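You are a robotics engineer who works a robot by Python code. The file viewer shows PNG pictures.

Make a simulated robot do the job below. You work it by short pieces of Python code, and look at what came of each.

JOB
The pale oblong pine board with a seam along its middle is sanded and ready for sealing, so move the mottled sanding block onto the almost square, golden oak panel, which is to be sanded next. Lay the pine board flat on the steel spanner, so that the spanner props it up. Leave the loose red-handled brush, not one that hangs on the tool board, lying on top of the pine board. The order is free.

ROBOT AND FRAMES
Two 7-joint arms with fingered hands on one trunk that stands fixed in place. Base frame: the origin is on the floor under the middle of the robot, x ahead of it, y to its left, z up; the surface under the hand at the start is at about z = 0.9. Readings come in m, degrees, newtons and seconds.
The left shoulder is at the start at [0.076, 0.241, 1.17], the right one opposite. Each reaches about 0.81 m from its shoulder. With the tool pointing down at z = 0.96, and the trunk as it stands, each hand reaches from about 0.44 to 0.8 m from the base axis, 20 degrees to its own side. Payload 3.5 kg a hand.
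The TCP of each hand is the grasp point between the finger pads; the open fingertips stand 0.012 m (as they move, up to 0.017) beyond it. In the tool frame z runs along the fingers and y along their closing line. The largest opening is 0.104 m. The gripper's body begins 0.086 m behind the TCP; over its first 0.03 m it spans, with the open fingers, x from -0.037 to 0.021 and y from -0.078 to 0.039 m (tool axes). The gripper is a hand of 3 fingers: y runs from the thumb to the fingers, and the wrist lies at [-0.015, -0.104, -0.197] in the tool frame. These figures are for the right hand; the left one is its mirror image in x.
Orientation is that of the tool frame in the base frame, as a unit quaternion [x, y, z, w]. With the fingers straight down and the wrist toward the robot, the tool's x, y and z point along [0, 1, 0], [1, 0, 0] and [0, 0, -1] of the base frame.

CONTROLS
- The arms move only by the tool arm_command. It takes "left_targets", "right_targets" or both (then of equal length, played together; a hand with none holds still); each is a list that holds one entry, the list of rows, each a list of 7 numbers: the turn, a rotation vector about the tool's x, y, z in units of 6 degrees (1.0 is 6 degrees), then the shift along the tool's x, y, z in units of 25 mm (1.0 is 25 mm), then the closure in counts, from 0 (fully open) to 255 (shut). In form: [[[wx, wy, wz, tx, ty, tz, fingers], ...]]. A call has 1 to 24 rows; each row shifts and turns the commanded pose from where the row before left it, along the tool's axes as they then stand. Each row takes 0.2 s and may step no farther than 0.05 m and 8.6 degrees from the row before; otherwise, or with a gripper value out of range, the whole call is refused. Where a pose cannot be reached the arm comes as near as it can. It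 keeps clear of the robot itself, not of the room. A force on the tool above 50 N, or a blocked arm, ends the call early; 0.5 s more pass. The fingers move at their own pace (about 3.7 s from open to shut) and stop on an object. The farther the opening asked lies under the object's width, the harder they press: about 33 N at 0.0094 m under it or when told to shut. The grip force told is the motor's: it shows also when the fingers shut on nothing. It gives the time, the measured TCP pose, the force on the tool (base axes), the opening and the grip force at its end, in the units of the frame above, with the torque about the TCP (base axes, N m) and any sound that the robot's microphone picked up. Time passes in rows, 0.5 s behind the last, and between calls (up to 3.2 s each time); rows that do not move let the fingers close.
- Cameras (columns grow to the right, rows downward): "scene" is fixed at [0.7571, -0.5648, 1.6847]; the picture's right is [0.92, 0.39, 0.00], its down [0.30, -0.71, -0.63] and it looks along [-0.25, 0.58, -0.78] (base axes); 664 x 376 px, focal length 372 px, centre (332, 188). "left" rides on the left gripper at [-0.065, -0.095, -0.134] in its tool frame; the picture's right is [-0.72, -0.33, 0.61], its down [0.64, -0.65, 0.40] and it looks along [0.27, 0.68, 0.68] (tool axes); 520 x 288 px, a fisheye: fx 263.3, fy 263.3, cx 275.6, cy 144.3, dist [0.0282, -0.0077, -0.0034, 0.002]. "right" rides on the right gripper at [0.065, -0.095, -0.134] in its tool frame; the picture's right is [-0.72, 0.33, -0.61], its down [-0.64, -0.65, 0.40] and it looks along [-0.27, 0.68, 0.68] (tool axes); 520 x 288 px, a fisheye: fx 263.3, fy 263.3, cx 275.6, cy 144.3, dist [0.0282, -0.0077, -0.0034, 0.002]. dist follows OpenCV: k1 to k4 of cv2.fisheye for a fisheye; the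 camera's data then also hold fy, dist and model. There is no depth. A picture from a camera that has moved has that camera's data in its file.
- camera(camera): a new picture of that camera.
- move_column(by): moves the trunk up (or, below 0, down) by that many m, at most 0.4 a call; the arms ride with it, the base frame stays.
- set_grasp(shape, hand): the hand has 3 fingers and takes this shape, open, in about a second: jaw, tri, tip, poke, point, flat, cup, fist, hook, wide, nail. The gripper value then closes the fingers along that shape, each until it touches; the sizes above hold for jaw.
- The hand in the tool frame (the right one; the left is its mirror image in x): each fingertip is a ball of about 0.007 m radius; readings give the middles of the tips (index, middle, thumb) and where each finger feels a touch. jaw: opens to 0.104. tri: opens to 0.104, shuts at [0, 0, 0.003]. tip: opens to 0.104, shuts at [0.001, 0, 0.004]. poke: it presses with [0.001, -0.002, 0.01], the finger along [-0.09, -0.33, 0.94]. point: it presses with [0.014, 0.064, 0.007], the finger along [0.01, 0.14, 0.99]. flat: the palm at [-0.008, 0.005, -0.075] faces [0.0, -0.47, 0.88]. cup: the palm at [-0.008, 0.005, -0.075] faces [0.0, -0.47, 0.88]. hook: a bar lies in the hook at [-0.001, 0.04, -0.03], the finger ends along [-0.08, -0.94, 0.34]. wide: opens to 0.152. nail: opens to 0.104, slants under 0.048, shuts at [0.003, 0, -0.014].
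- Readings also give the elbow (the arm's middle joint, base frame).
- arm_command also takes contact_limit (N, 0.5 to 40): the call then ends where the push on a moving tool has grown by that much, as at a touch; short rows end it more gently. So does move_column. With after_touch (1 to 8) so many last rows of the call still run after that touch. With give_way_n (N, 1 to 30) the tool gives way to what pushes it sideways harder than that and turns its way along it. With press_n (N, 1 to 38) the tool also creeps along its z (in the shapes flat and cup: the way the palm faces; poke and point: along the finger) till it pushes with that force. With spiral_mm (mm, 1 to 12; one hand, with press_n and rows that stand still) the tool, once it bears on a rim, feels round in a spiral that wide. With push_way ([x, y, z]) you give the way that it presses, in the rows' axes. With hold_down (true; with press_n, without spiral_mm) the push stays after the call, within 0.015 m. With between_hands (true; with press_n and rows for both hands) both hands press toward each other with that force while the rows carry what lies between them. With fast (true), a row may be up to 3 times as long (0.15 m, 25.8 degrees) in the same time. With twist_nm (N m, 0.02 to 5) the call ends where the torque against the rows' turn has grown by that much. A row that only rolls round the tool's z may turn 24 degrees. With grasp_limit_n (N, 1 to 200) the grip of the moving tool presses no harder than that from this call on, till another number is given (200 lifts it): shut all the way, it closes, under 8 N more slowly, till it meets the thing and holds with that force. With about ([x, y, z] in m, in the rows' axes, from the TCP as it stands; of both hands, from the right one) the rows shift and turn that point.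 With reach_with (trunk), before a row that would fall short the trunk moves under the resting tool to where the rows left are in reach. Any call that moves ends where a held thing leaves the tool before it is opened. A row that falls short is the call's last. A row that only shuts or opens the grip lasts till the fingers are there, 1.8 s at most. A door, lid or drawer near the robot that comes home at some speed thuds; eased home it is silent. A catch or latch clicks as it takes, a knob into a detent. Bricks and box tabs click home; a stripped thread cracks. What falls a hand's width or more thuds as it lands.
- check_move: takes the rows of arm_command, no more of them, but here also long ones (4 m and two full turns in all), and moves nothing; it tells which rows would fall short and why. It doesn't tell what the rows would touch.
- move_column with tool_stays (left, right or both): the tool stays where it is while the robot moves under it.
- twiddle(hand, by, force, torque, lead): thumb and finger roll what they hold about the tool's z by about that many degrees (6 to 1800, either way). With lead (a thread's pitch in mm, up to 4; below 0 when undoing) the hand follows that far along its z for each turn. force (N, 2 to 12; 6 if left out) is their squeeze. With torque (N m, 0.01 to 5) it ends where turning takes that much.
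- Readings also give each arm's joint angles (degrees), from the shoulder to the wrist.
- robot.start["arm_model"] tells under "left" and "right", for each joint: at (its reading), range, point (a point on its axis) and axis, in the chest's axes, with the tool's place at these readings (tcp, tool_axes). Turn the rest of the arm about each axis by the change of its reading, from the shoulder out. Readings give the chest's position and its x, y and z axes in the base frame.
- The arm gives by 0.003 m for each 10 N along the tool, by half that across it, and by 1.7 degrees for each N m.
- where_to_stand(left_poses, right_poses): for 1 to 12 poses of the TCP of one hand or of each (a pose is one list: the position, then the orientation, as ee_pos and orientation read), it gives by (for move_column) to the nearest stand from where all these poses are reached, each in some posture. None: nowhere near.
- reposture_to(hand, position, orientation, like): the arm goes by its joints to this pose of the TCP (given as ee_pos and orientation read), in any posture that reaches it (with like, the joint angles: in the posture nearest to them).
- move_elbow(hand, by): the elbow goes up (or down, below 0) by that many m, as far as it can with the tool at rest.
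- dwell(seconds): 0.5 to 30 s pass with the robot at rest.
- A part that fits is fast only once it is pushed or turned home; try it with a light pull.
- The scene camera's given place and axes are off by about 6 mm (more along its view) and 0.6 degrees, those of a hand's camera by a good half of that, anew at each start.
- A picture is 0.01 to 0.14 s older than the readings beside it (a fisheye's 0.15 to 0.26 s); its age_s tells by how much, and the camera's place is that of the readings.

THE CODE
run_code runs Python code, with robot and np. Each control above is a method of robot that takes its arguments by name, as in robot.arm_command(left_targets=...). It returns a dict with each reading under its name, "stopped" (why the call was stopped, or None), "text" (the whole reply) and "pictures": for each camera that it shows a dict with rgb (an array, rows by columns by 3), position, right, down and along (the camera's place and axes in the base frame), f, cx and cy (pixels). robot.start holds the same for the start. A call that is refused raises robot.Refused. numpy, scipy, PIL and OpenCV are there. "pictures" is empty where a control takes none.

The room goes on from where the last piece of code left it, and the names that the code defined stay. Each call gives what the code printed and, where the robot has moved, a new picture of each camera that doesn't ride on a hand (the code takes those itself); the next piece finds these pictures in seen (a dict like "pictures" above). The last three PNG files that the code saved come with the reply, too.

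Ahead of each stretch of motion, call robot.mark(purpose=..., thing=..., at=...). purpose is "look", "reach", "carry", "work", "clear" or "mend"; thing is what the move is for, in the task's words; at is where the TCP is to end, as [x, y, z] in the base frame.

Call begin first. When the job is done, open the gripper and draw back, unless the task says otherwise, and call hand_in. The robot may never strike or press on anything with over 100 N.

Request:
begin()

```text
The code runs in /workdir/runs/start0.
t: 0.0
left_ee_pos: [0.5271, 0.2106, 1.1963]
left_orientation: [0.707, 0.707, 0.0, 0.001]
left_force: [1.0, -0.8, 0.3]
left_torque: [-0.01, -0.02, -0.01]
left_grip_width: 0.1035
left_finger_force: 0.0
left_shape: jaw
left_fingertips: [[-0.0055, 0.0584, 0.0025], [0.0107, 0.0593, 0.0043], [0.0006, -0.059, 0.002]]
left_joint angles: [99.1, 35.4, -43.9, 101.4, 62.9, -115.2, 47.7]
left_elbow: [0.3309, 0.3999, 1.1899]
right_ee_pos: [0.5372, -0.182, 1.1002]
right_orientation: [0.707, 0.707, 0.0, 0.0]
right_force: [0.7, -0.1, 0.1]
right_torque: [-0.01, 0.03, 0.0]
right_grip_width: 0.1035
right_finger_force: 0.1
right_shape: jaw
right_fingertips: [[0.0061, 0.0574, 0.0028], [-0.011, 0.0594, 0.0038], [0.0001, -0.0587, 0.0016]]
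right_joint angles: [82.2, 32.5, -41.7, 109.8, 50.7, -112.0, 49.9]
right_elbow: [0.3343, -0.3857, 1.1143]
trunk travel left (down, up): [-0.267, 0.487]
chest position: [0.0564, -0.0004, 1.174]
chest axes: [[0.9879, -0.0002, -0.1549], [0.0002, 1.0, 0.0], [0.1549, 0.0, 0.9879]]
at 0 s; pictures: scene
```

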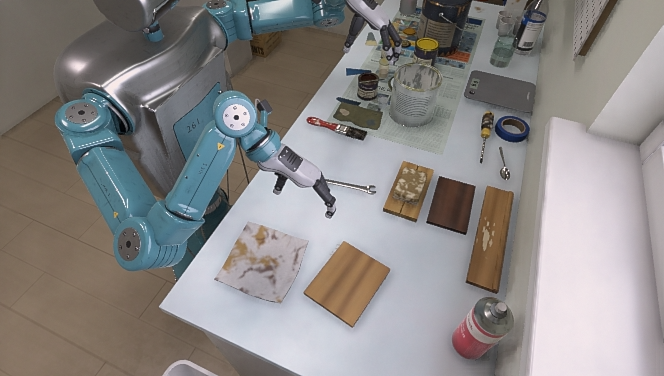

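```python
from PIL import Image
import cv2
print(robot.start.keys())
r=robot.camera(camera="scene")
p=r['pictures']['scene']
print({k:v for k,v in p.items() if k!='rgb'})
S0=p
im=Image.fromarray(p['rgb'])
im.resize((1992,1128),Image.LANCZOS).save('scene_big.png')
for c in ['left','right']:
    q=robot.camera(camera=c)['pictures'][c]
    print({k:v for k,v in q.items() if k!='rgb'})
    Image.fromarray(q['rgb']).resize((1560,864),Image.LANCZOS).save(c+'0.png')
    globals()[c+'0']=q
print(robot.start['arm_model'])
```

```text
dict_keys(['stopped', 'text', 't', 'left_ee_pos', 'left_orientation', 'left_force', 'left_torque', 'left_grip_width', 'left_finger_force', 'left_shape', 'left_fingertips', 'left_joint angles', 'left_elbow', 'right_ee_pos', 'right_orientation', 'right_force', 'right_torque', 'right_grip_width', 'right_finger_force', 'right_shape', 'right_fingertips', 'right_joint angles', 'right_elbow', 'trunk travel left (down, up)', 'chest position', 'chest axes', 'pictures', 'arm_model'])
{'position': array([ 0.7571, -0.5648,  1.6847]), 'right': array([0.92  , 0.3919, 0.    ]), 'down': array([ 0.3039, -0.7133, -0.6315]), 'along': array([-0.2475,  0.581 , -0.7753]), 'f': 372.2, 'cx': 332.0, 'cy': 188.0, 'age_s': 0.036}
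{'position': array([0.4311, 0.1457, 1.3292]), 'right': array([-0.3271, -0.7208, -0.611 ]), 'down': array([-0.6517,  0.6404, -0.4066]), 'along': array([ 0.6844,  0.2652, -0.6792]), 'f': 263.3, 'cx': 275.6, 'cy': 144.3, 'fy': 263.3, 'dist': array([ 0.0282, -0.0077, -0.0034,  0.002 ]), 'model': 'fisheye', 'age_s': 0.179}
{'position': array([ 0.4413, -0.1183,  1.2341]), 'right': array([ 0.326 , -0.7187,  0.6141]), 'down': array([-0.6529, -0.6409, -0.4037]), 'along': array([ 0.6837, -0.2693, -0.6782]), 'f': 263.3, 'cx': 275.6, 'cy': 144.3, 'fy': 263.3, 'dist': array([ 0.0282, -0.0077, -0.0034,  0.002 ]), 'model': 'fisheye', 'age_s': 0.231}
{'left': {'at': [99.06, 35.42, -43.94, 101.42, 62.88, -115.17, 47.68], 'range': [[-66.0, 170.0], [-23.0, 147.0], [-147.0, 147.0], [2.0, 144.0], [-164.0, 164.0], [-115.0, 115.0], [-172.0, 172.0]], 'point': [[0.02, 0.1735, 0.0], [0.02, 0.2405, 0.0], [0.0928, 0.293, 0.0116], [0.2709, 0.3991, 0.0609], [0.3057, 0.3526, 0.1343], [0.3282, 0.2259, 0.2732], [0.3677, 0.2259, 0.2349]], 'axis': [[0.0, -1.0, 0.0], [-0.1574, 0.0, 0.9875], [-0.8047, -0.5796, -0.1283], [0.5214, -0.5868, -0.6196], [-0.1189, 0.669, -0.7337], [-0.5145, -0.6735, -0.5308], [-0.7181, 0.0, 0.696]], 'slides': [False, False, False, False, False, False, False], 'tcp': [0.4619, 0.2108, 0.0945], 'tool_axes': [[-0.0002, 1.0, -0.0002], [0.988, 0.0002, 0.1546], [0.1546, -0.0001, -0.988]]}, 'right': {'at': [82.17, 32.54, -41.73, 109.78, 50.67, -111.96, 49.92], 'range': [[-66.0, 170.0], [-23.0, 147.0], [-147.0, 147.0], [2.0, 144.0], [-164.0, 164.0], [-115.0, 115.0], [-172.0, 172.0]], 'point': [[0.02, -0.1735, 0.0], [0.02, -0.2405, 0.0], [0.0956, -0.2892, -0.0104], [0.285, -0.3866, -0.0148], [0.3251, -0.3325, 0.0502], [0.3529, -0.198, 0.1805], [0.3924, -0.1981, 0.1423]], 'axis': [[0.0, -1.0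, 0.0], [-0.1362, 0.0, -0.9907], [0.8351, -0.5379, -0.1149], [-0.307, -0.6291, 0.7141], [0.1469, 0.71, 0.6887], [0.5328, -0.6434, 0.5497], [0.718, -0.0001, -0.696]], 'slides': [False, False, False, False, False, False, False], 'tcp': [0.4866, -0.183, 0.0018], 'tool_axes': [[-0.0004, 1.0, -0.0006], [0.988, 0.0005, 0.1546], [0.1546, -0.0005, -0.988]]}}
at 0 s; pictures: scene_big.png, left0.png, right0.png
```

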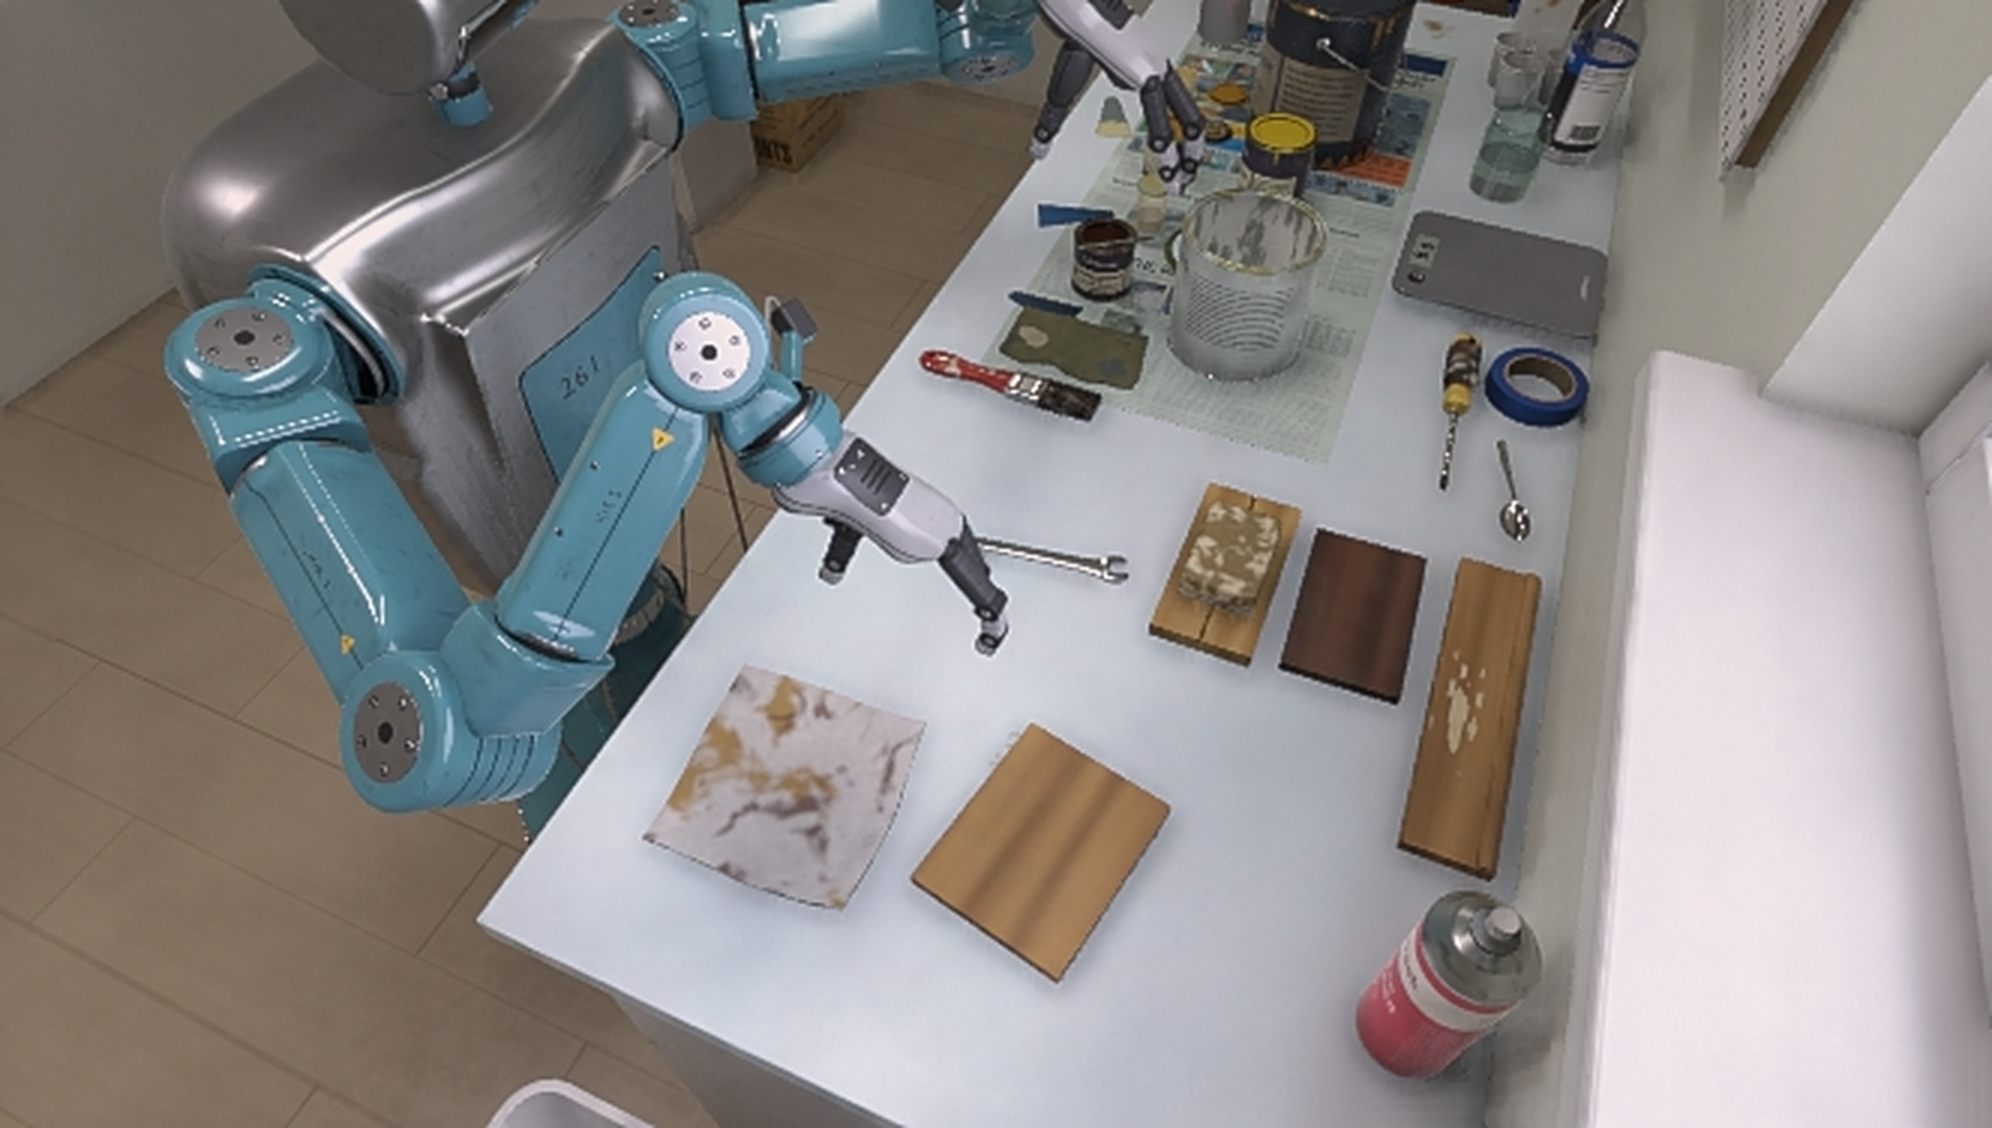

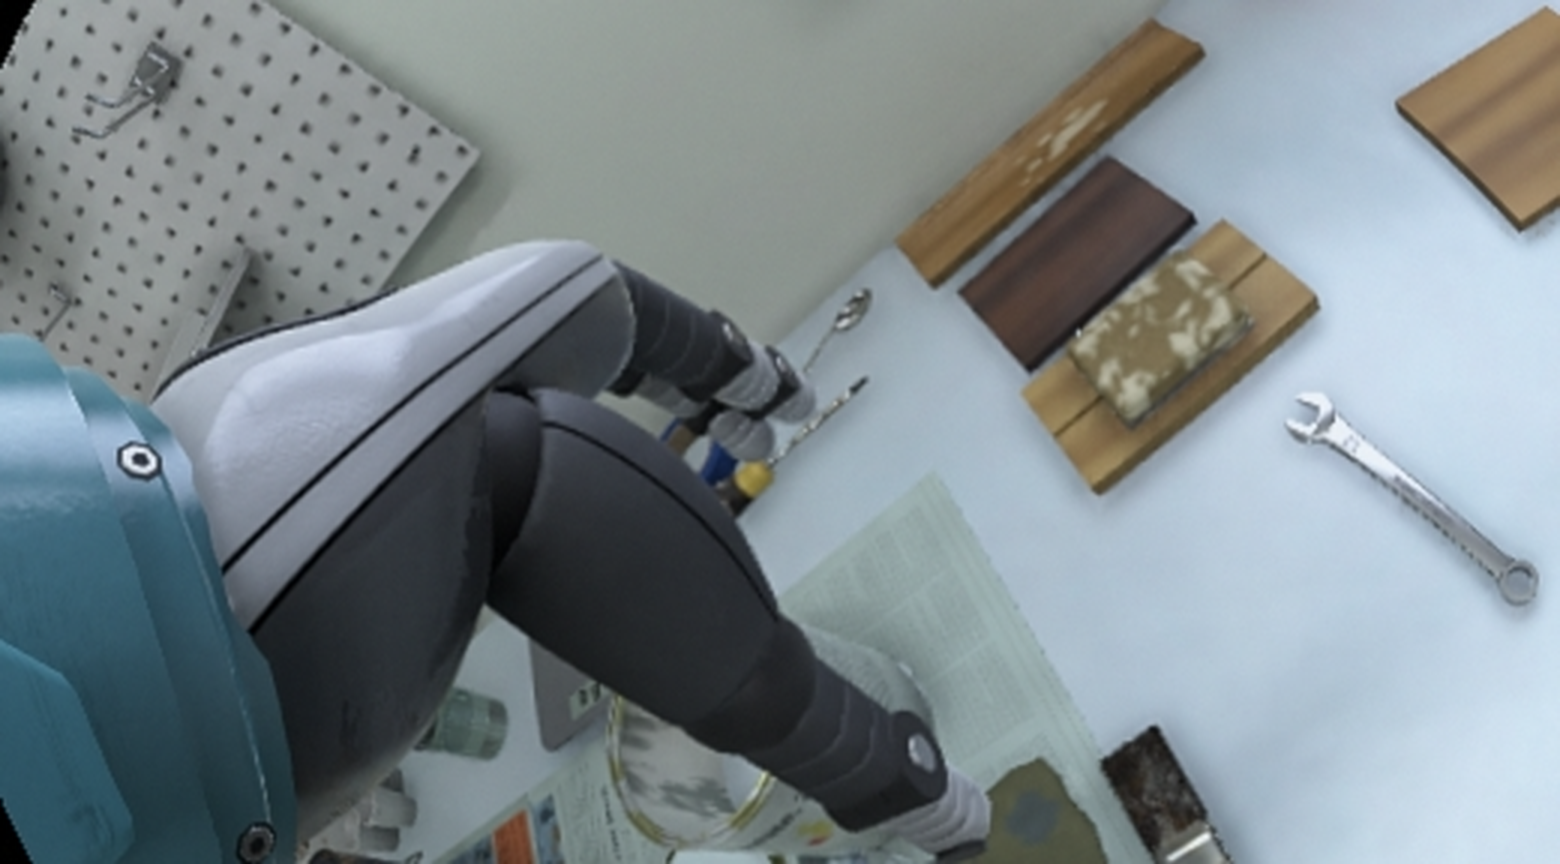

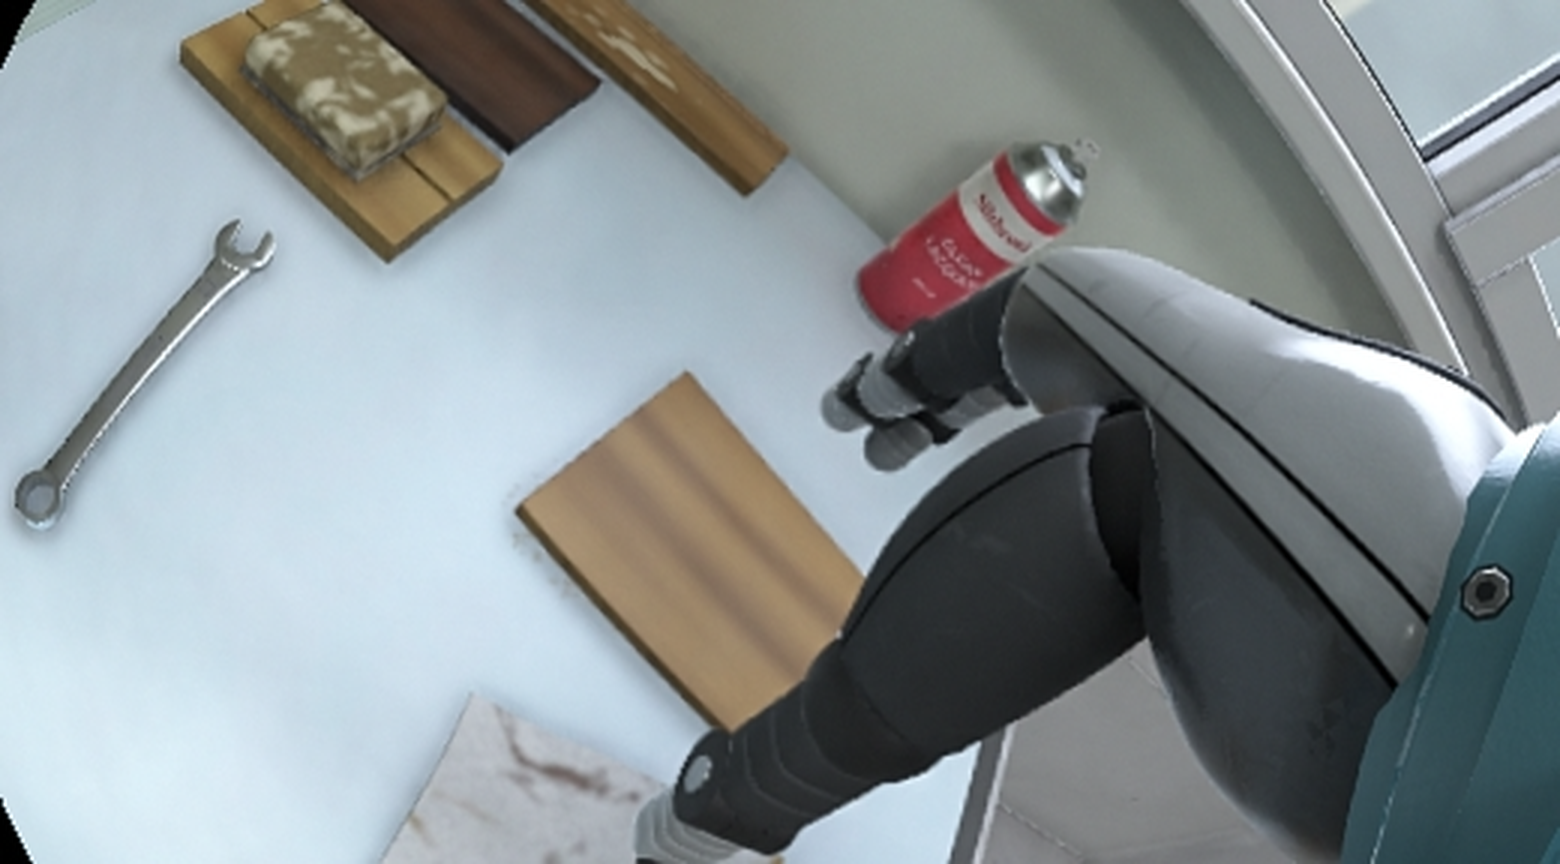

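```python
from scipy.spatial.transform import Rotation as Rot
def grab(c,n=6):
    ps=[robot.camera(camera=c)['pictures'][c] for _ in range(n)]
    q=dict(ps[-1]); q['rgb']=np.mean([x['rgb'].astype(float) for x in ps],0).round().astype(np.uint8); return q
def proj(p,P):
    P=np.asarray(P,float); d=P-p['position']
    x=d@p['right'];y=d@p['down'];z=d@p['along']
    if p.get('model')=='fisheye':
        r=np.hypot(x,y)+1e-12;th=np.arctan2(r,z);k=p['dist']
        td=th*(1+k[0]*th**2+k[1]*th**4+k[2]*th**6+k[3]*th**8)
        return np.stack([p['cx']+p['f']*td*x/r,p['cy']+p['fy']*td*y/r],-1)
    return np.stack([p['cx']+p['f']*x/z,p['cy']+p['f']*y/z],-1)
def ray(p,u,v):
    a=(u-p['cx'])/p['f'];b=(v-p['cy'])/p.get('fy',p['f'])
    if p.get('model')=='fisheye':
        td=np.hypot(a,b);th=td;k=p['dist']
        for _ in range(20): th=td/(1+k[0]*th**2+k[1]*th**4+k[2]*th**6+k[3]*th**8)
        d=np.array([np.sin(th)*a/td,np.sin(th)*b/td,np.cos(th)])
    else: d=np.array([a,b,1.])
    d=d[0]*p['right']+d[1]*p['down']+d[2]*p['along'];return d/np.linalg.norm(d)
def onz(p,u,v,z):
    d=ray(p,u,v);return p['position']+d*(z-p['position'][2])/d[2]
def tri(obs):
    A=np.zeros((3,3));b=np.zeros(3)
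    for p,u,v in obs:
        d=ray(p,u,v);M=np.eye(3)-np.outer(d,d);A+=M;b+=M@p['position']
    X=np.linalg.solve(A,b)
    return X,[np.round(proj(p,X)-[u,v],1) for p,u,v in obs]
def top(p,x0,x1,y0,y1,z,res=0.0005,grid=0.05):
    # image right = -y, up = +x
    xs=np.arange(x1,x0,-res);ys=np.arange(y1,y0,-res)
    X,Y=np.meshgrid(xs,ys,indexing='ij');P=np.stack([X,Y,np.full_like(X,z)],-1)
    uv=proj(p,P).astype(np.float32)
    o=cv2.remap(p['rgb'],uv[...,0],uv[...,1],cv2.INTER_CUBIC)
    if grid:
        for x in np.arange(np.ceil(x0/grid)*grid,x1,grid):
            i=int(round((x1-x)/res));cv2.line(o,(0,i),(12,i),(255,0,0),1);cv2.putText(o,'%.2f'%x,(12,i+4),0,0.4,(255,0,0),1)
            for y in np.arange(np.ceil(y0/grid)*grid,y1,grid):
                j=int(round((y1-y)/res));cv2.drawMarker(o,(j,i),(255,0,0),cv2.MARKER_CROSS,7,1)
        for y in np.arange(np.ceil(y0/grid)*grid,y1,grid):
            j=int(round((y1-y)/res));cv2.putText(o,'%.2f'%y,(j-16,12),0,0.4,(255,0,0),1)
    return o
def crop(p,u0,v0,u1,v1,s=10,step=10):
    a=p['rgb'][v0:v1,u0:u1];o=cv2.resize(a,None,fx=s,fy=s,interpolation=cv2.INTER_CUBIC)
    for u in range(-(-u0//step)*step,u1,step):
        j=int((u-u0+.5)*s);cv2.putText(o,str(u),(j-12,12),0,0.4,(255,0,0),1)
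        for v in range(-(-v0//step)*step,v1,step):
            i=int((v-v0+.5)*s);cv2.drawMarker(o,(j,i),(255,0,0),cv2.MARKER_CROSS,5,1)
    for v in range(-(-v0//step)*step,v1,step):
        i=int((v-v0+.5)*s);cv2.putText(o,str(v),(0,i+4),0,0.4,(255,0,0),1)
    return o
def save(a,n): Image.fromarray(a).save(n)
S0=grab('scene');L0=grab('left');R0=grab('right')
save(np.hstack([top(p,0.35,0.9,-0.42,0.25,0.9,0.001) for p in (S0,L0,R0)]),'tops.png')
save(crop(S0,370,150,480,245),'c1.png')
save(crop(R0,50,0,210,100,8),'c2.png')
```

```text
at 0 s; pictures: c1.png, c2.png
```

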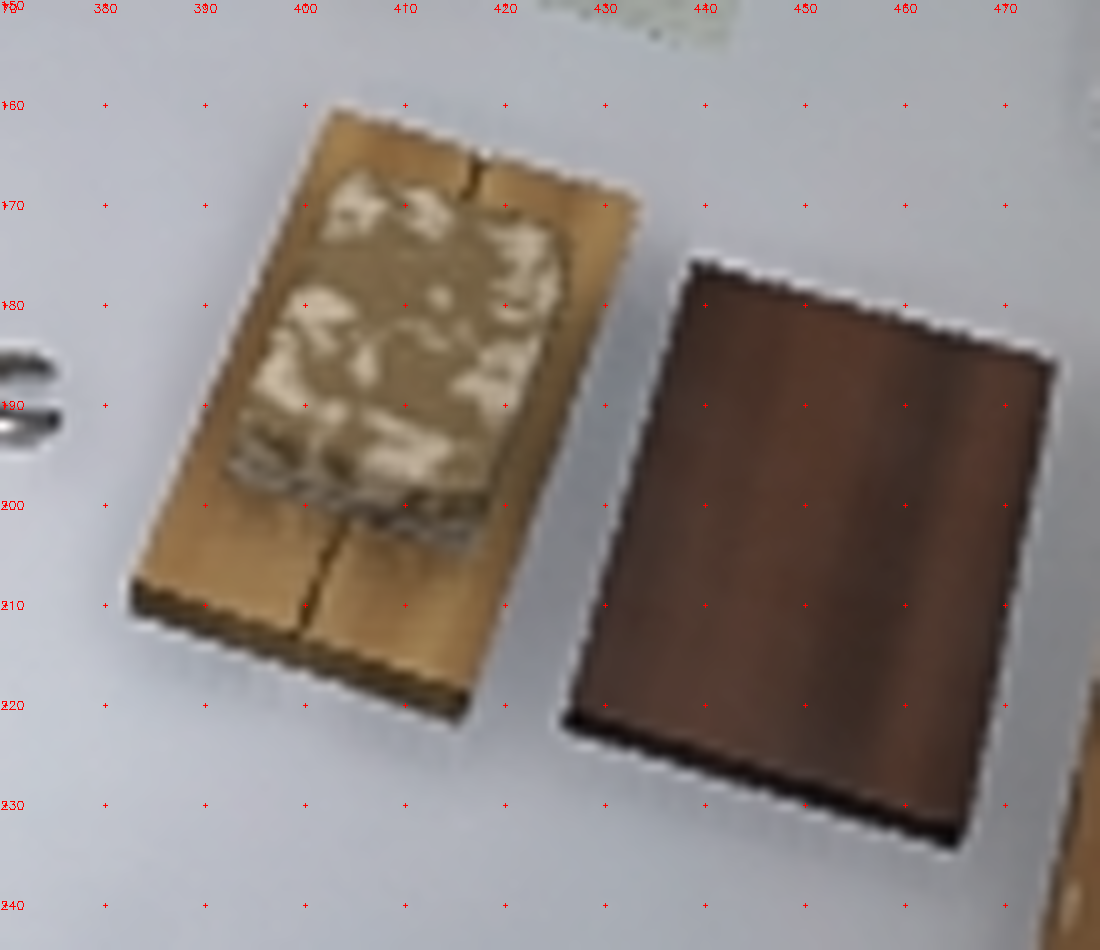

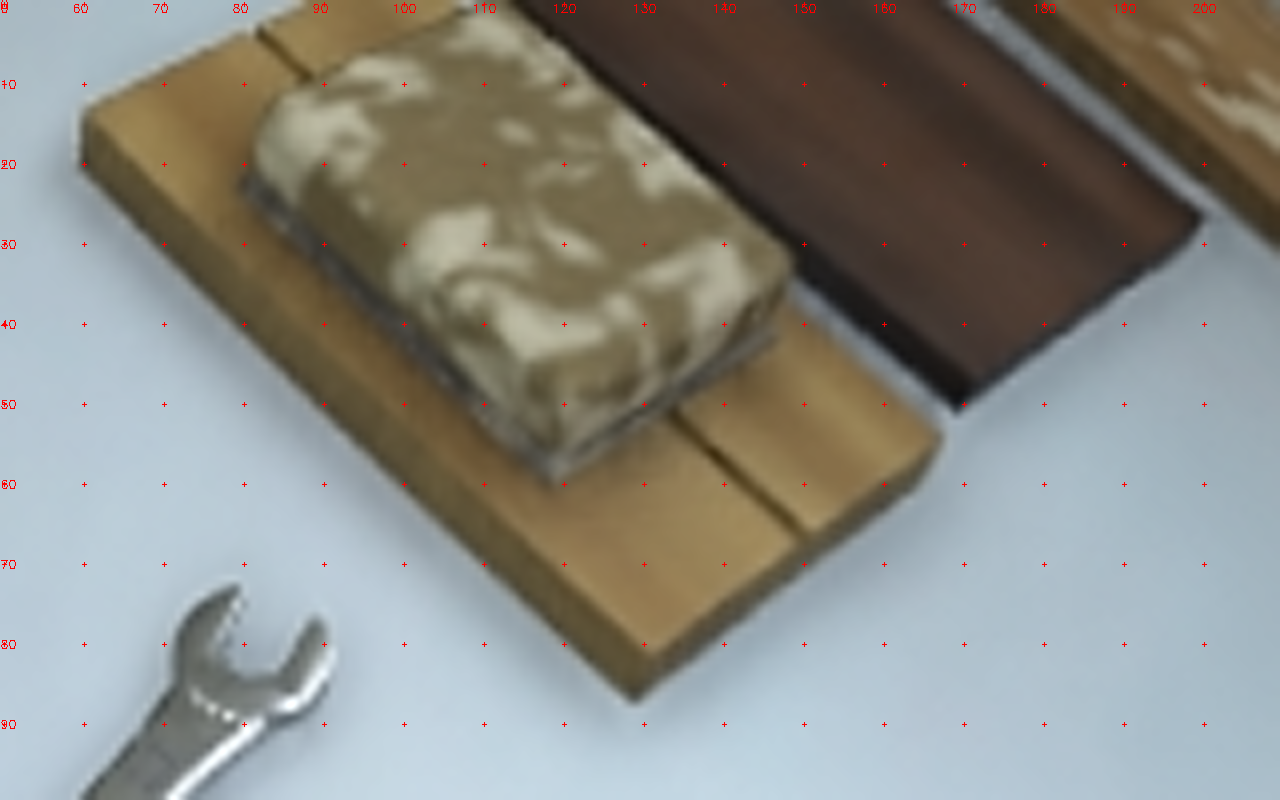

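```python
save(crop(L0,310,40,450,175,8),'c1.png')
save(crop(S0,295,100,395,205,10),'c2.png')
save(np.hstack([top(p,0.35,0.9,-0.42,0.25,0.9,0.0012) for p in (S0,L0,R0)]),'tops.png')
```

```text
at 0 s; pictures: c1.png, c2.png, tops.png
```

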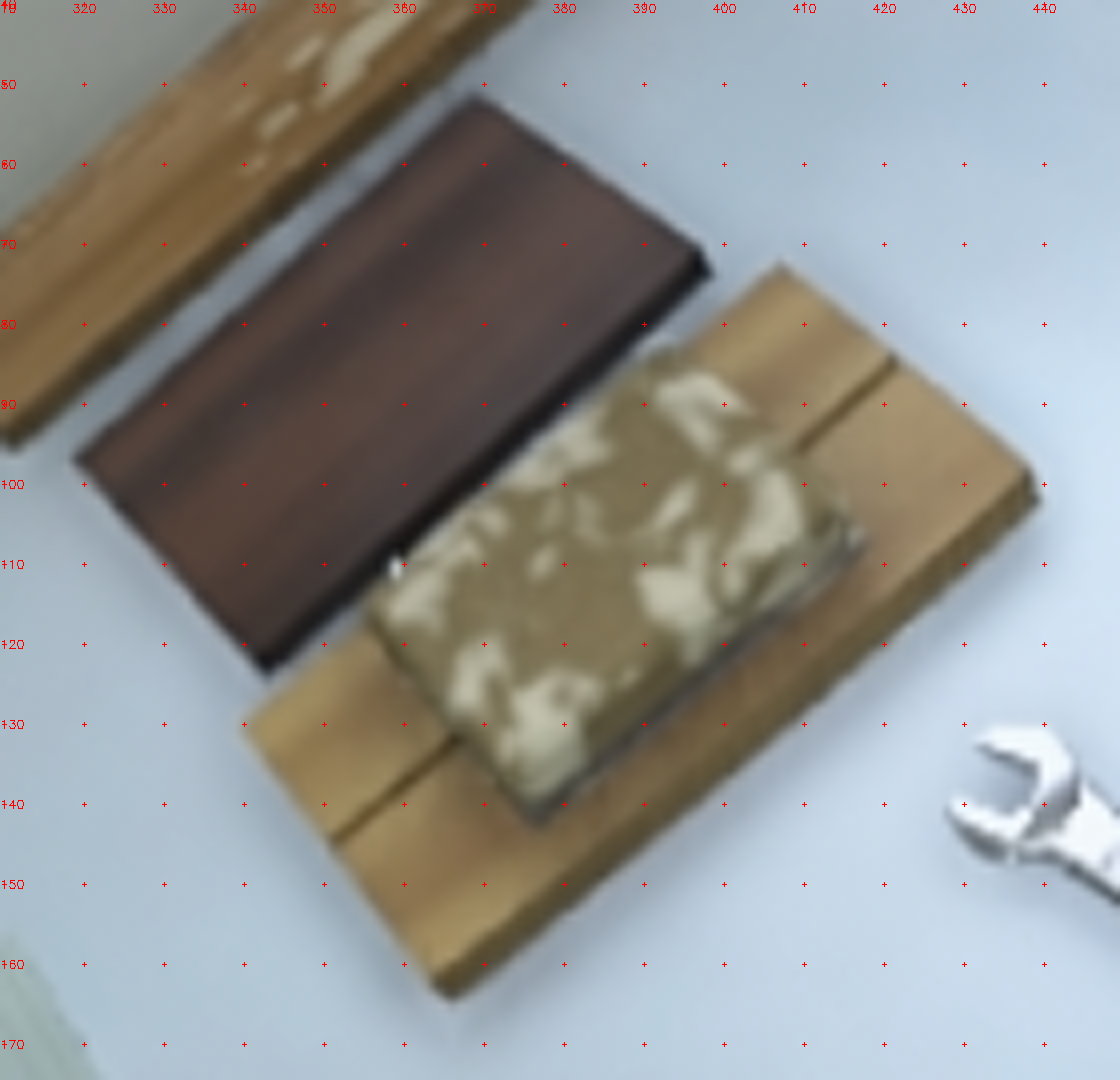

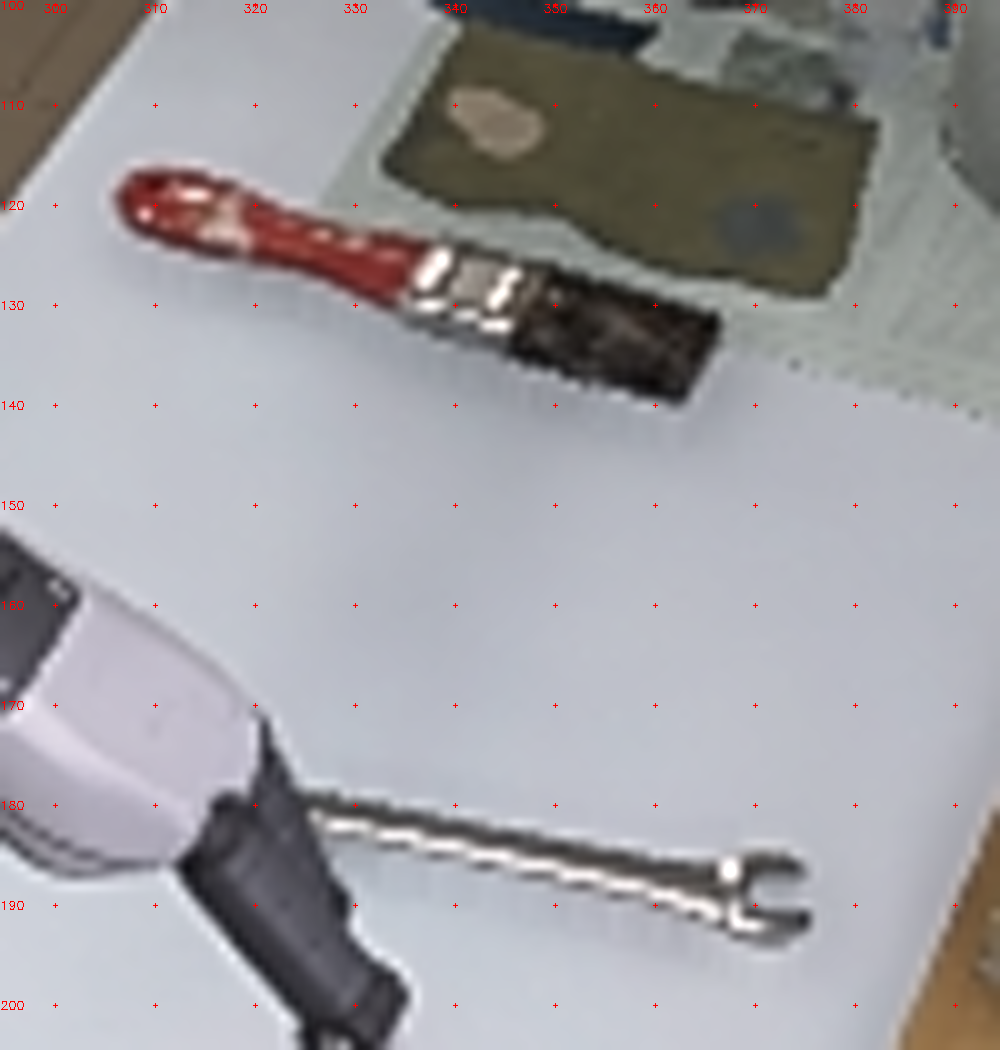

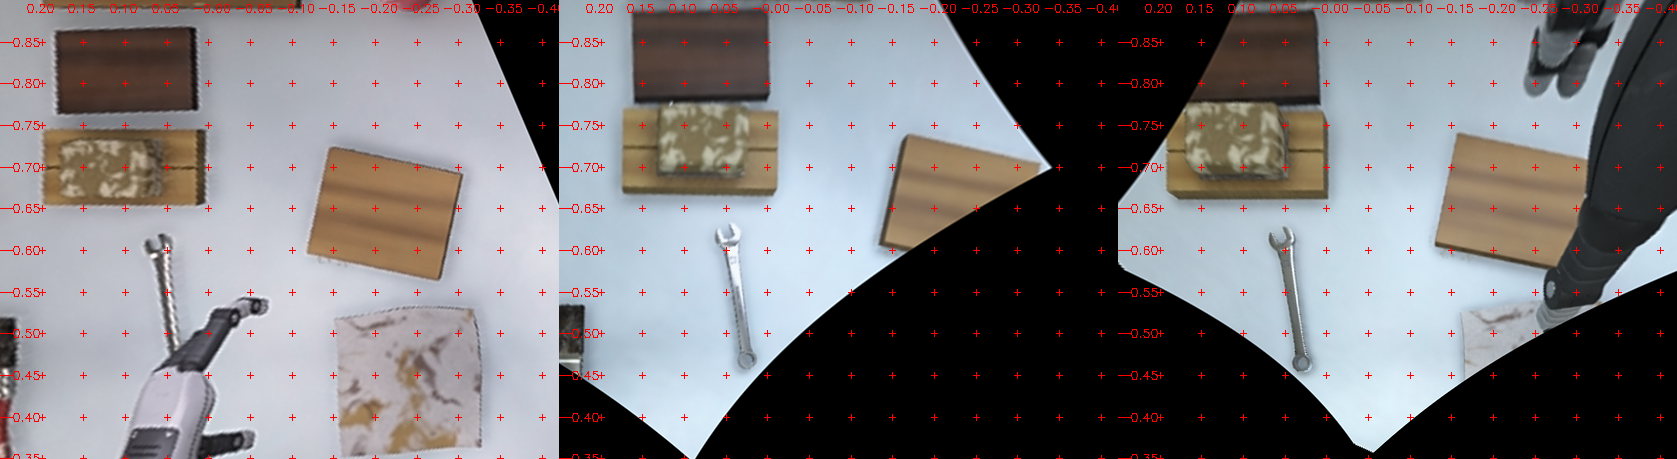

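```python
save(np.hstack([crop(L0,420,120,520,215,7),crop(R0,0,68,100,183,7)[:665]]),'c1.png')
a=crop(L0,360,230,420,288,8);b=crop(L0,460,0,520,85,8);c=crop(R0,0,140,40,185,8)
H=680
pad=lambda a:np.pad(a,((0,H-a.shape[0]),(0,0),(0,0)))
save(np.hstack([pad(a),pad(b),pad(c)]),'c2.png')
H=780
save(np.hstack([pad(crop(S0,298,235,398,332,7)),pad(crop(R0,165,118,295,248,6))]),'c3.png')
```

```text
at 0 s; pictures: c1.png, c2.png, c3.png
```

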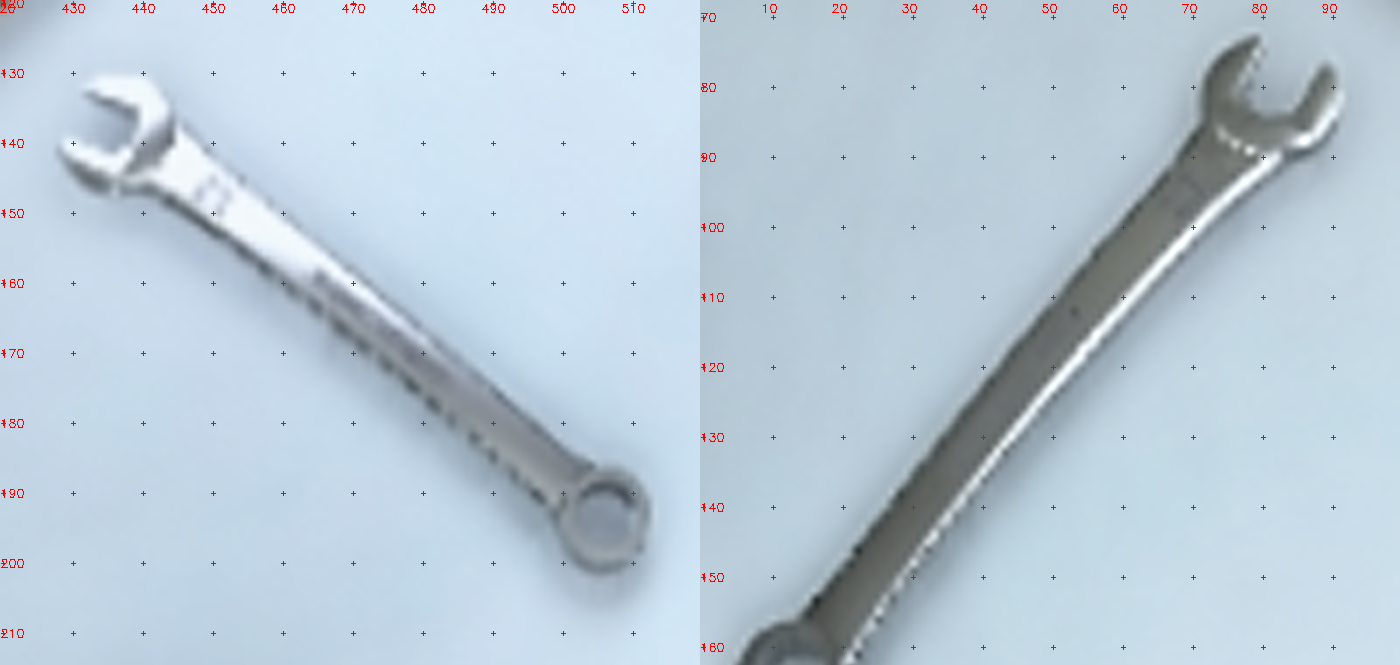

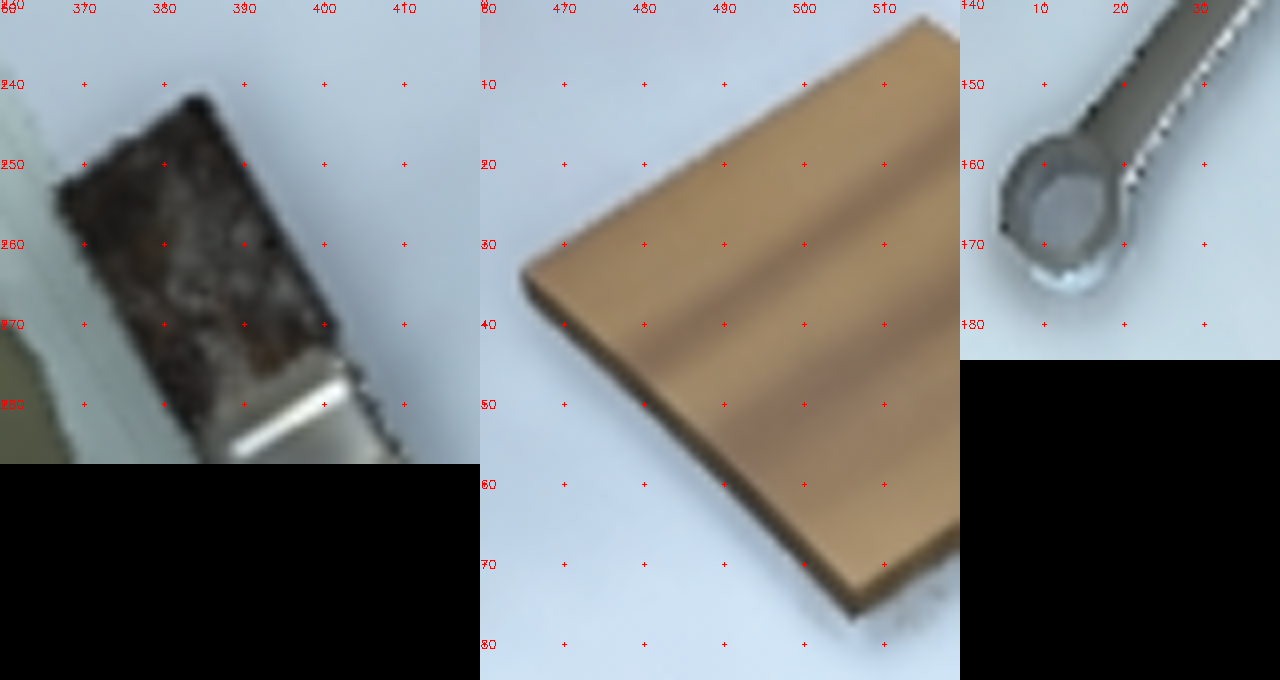

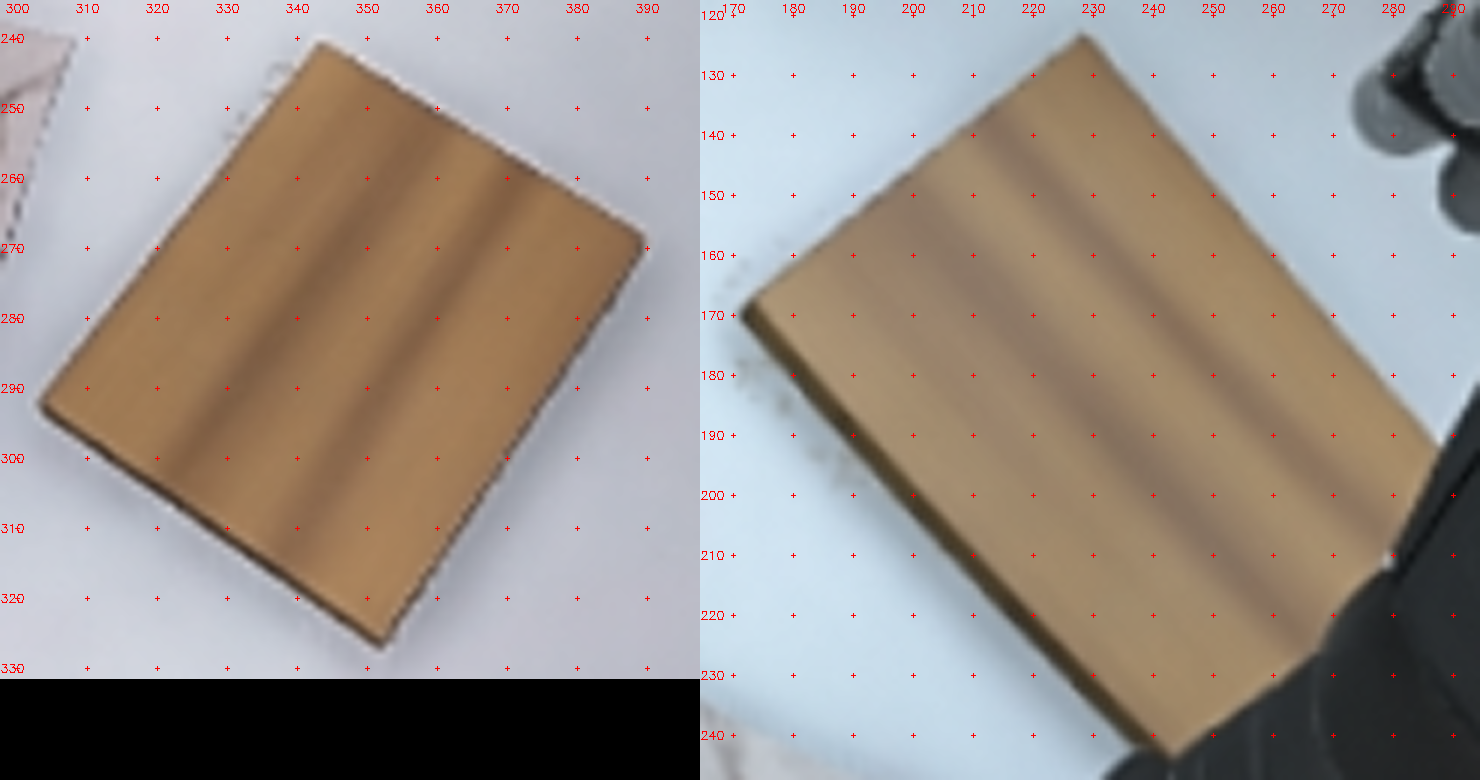

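```python
from scipy.optimize import least_squares
OBS={
'pNL':dict(S0=(402.7,160.3),L0=(363.7,161.5),R0=(59.8,14.2)),
'pFL':dict(S0=(433.3,169.3),L0=(339.5,130.2)),
'pNR':dict(S0=(382.6,207),L0=(438.2,97.8),R0=(130.2,81.3)),
'pFR':dict(S0=(416.6,218.5),L0=(407.2,72.2),R0=(167.5,53.8)),
'pSL':dict(S0=(417.8,164.8),L0=(351,145),R0=(81.8,3.3)),
'pSR':dict(S0=(399.3,213),L0=(421.5,84.2),R0=(150.6,67)),
'tNL':dict(L0=(365.8,164.8),R0=(59.5,20.5)),
'tNR':dict(S0=(382.5,210.7),L0=(439.5,102.5),R0=(128.8,87.3)),
'tFR':dict(S0=(415.5,222),R0=(165,59.5)),
'tdNR':dict(S0=(425.8,222.5),L0=(398.5,73.7),R0=(169,51.2)),
'toNL':dict(L0=(506,77),R0=(171,170.5)),
'dNR':dict(S0=(425.8,220.3),L0=(396.8,70.3),R0=(170.3,47.5)),
'dNL':dict(S0=(438.5,175.3),L0=(341.5,121.5)),
'dFL':dict(S0=(475.2,185.7),L0=(318.7,96.7)),
'dFR':dict(S0=(466,232),L0=(369,51),R0=(200,26)),
'b1':dict(S0=(413.3,179),L0=(377.3,109.7),R0=(113.7,16)),
'b2':dict(S0=(406,186),L0=(394,102.7),R0=(120.7,29.3)),
'kNR':dict(S0=(392,196.7),L0=(418,107.5),R0=(118.7,60.5)),
'kNL':dict(L0=(376.7,143),R0=(79.5,23)),
'kFR':dict(S0=(416.5,205),R0=(146.5,42)),
'sL':dict(S0=(375,186.7),L0=(428,140.7),R0=(79.5,72.7)),
'sR':dict(S0=(375.3,191),L0=(431.7,132),R0=(89.7,76.7)),
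'sRing':dict(L0=(505.8,193.7),R0=(11.8,165)),
'oNL':dict(S0=(343.4,240),L0=(506.3,73.3),R0=(172.8,167.3)),
'oFL':dict(S0=(390,268),L0=(464.5,33),R0=(228.5,122.8)),
'oFR':dict(S0=(352.3,326),L0=(515,1.3)),
'oNR':dict(S0=(303,291.7),R0=(243.3,244)),
'rL':dict(S0=(366.7,131),L0=(366,253.5)),
'rR':dict(S0=(363,139),L0=(384.5,240.5)),
}
def adj(p,d):
    q=dict(p);B=np.stack([p['right'],p['down'],p['along']],1)
    u,_,vt=np.linalg.svd(B);B=u@vt
    q['position']=p['position']+B@d[:3];B=B@Rot.from_rotvec(d[3:]).as_matrix()
    q['right'],q['down'],q['along']=B.T;return q
def bundle(OBS,known={},planes='ptdo',tz=(0.9,0.01)):
    names=list(OBS);cams='SLR'
    X0=[known[n][0] if n in known else tri([(globals()[c],*uv) for c,uv in OBS[n].items()])[0] for n in names]
    x0=np.concatenate([np.zeros(18),np.full(len(planes),0.91),np.ravel(X0)])
    def f(x):
        res=[];C={}
        for i,c in enumerate(cams):
            d=x[6*i:6*i+6];k=1 if c=='S' else 0.55
            res+=list(d/(k*np.array([.004,.004,.007,.007,.007,.007])))
        Z=dict(zip(planes,x[18:18+len(planes)]));X=x[18+len(planes):].reshape(-1,3)
        res.append((Z['t']-tz[0])/tz[1])
        for n,P in zip(names,X):
            for c,uv in OBS[n].items():
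                if c not in C: i=cams.index(c[0]);C[c]=adj(globals()[c],x[6*i:6*i+6])
                res+=list((proj(C[c],P)-uv)/0.5)
            if n[0] in Z: res.append((P[2]-Z[n[0]])/0.0004)
            if n in known: res+=list((P-known[n][0])/known[n][1])
        return np.array(res)
    s=least_squares(f,x0,loss='soft_l1');x=s.x
    D={c:x[6*i:6*i+6] for i,c in enumerate(cams)}
    print('cost',s.cost,len(s.fun));print({c:np.round(D[c]*[1e3,1e3,1e3,57.3,57.3,57.3],2) for c in D});print(dict(zip(planes,x[18:18+len(planes)].round(4))))
    PT=dict(zip(names,x[18+len(planes):].reshape(-1,3)))
    for n in names: print(n,PT[n].round(4))
    return D,PT
D,PT=bundle(OBS)
st=robot.start
def tips(st,h):
    return np.array(st[h+'_ee_pos'])+Rot.from_quat(st[h+'_orientation']).apply(st[h+'_fingertips'])
for h,p,c in (('left',L0,'L'),('right',R0,'R'),('left',S0,'S'),('right',S0,'S')):
    print(h,c,proj(p,tips(st,h)).round(1).tolist(),proj(adj(p,D[c]),tips(st,h)).round(1).tolist())
H=500
save(np.hstack([pad(crop(L0,228,112,280,162,10)),pad(crop(R0,268,115,320,165,10))]),'c1.png')
save(np.hstack([pad(crop(S0,265,175,345,225,10)),pad(crop(S0,335,25,410,75,10))]),'c2.png')
```

```text
cost 30.17396893377187 186
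{'S': array([ 0.78,  0.86,  0.56, -0.34,  0.19,  0.08]), 'L': array([ 0.58,  1.03, -0.85, -0.5 ,  0.03, -0.25]), 'R': array([ 0.73, -0.73,  0.1 , -0.35,  0.02,  0.25])}
{'p': np.float64(0.9168), 't': np.float64(0.9012), 'd': np.float64(0.9125), 'o': np.float64(0.9121)}
pNL [0.6621 0.1737 0.9167]
pFL [0.7512 0.1744 0.9168]
pNR [ 0.6613 -0.0025  0.9168]
pFR [ 0.7505 -0.0034  0.9168]
pSL [0.7073 0.1739 0.9168]
pSR [ 0.7064 -0.0036  0.9167]
tNL [0.6629 0.1751 0.9012]
tNR [ 0.662  -0.0029  0.9011]
tFR [ 0.7515 -0.0034  0.9013]
tdNR [0.7742 0.0052 0.9011]
toNL [ 0.6042 -0.1311  0.9011]
dNR [0.7727 0.005  0.9124]
dNL [0.7687 0.1611 0.9125]
dFL [0.8672 0.1648 0.9125]
dFR [0.8711 0.0082 0.9126]
b1 [0.7107 0.0962 0.9427]
b2 [0.6991 0.0662 0.9431]
kNR [0.6741 0.0363 0.9176]
kNL [0.6745 0.135  0.9178]
kFR [0.7393 0.0364 0.9175]
sL [0.62   0.0636 0.9048]
sR [0.6266 0.0481 0.9058]
sRing [0.465  0.0273 0.909 ]
oNL [ 0.6043 -0.1301  0.9121]
oFL [ 0.7294 -0.1565  0.9122]
oFR [ 0.6966 -0.3108  0.9121]
oNR [ 0.5738 -0.2715  0.912 ]
rL [0.5273 0.2553 0.9101]
rR [0.5284 0.219  0.909 ]
left L [[262.5, 135.0], [249.9, 147.8], [317.2, 274.8]] [[261.7, 131.4], [249.1, 144.2], [315.3, 270.4]]
right R [[284.8, 134.4], [299.2, 146.8], [230.0, 272.1]] [[283.7, 133.7], [298.3, 145.9], [229.3, 271.9]]
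left S [[393.5, 63.4], [395.8, 60.6], [347.8, 51.3]] [[391.9, 60.5], [394.2, 57.7], [346.1, 48.3]]
right S [[333.5, 210.7], [331.0, 218.1], [279.0, 194.2]] [[331.9, 208.1], [329.4, 215.5], [277.3, 191.6]]
at 0 s; pictures: c1.png, c2.png
```

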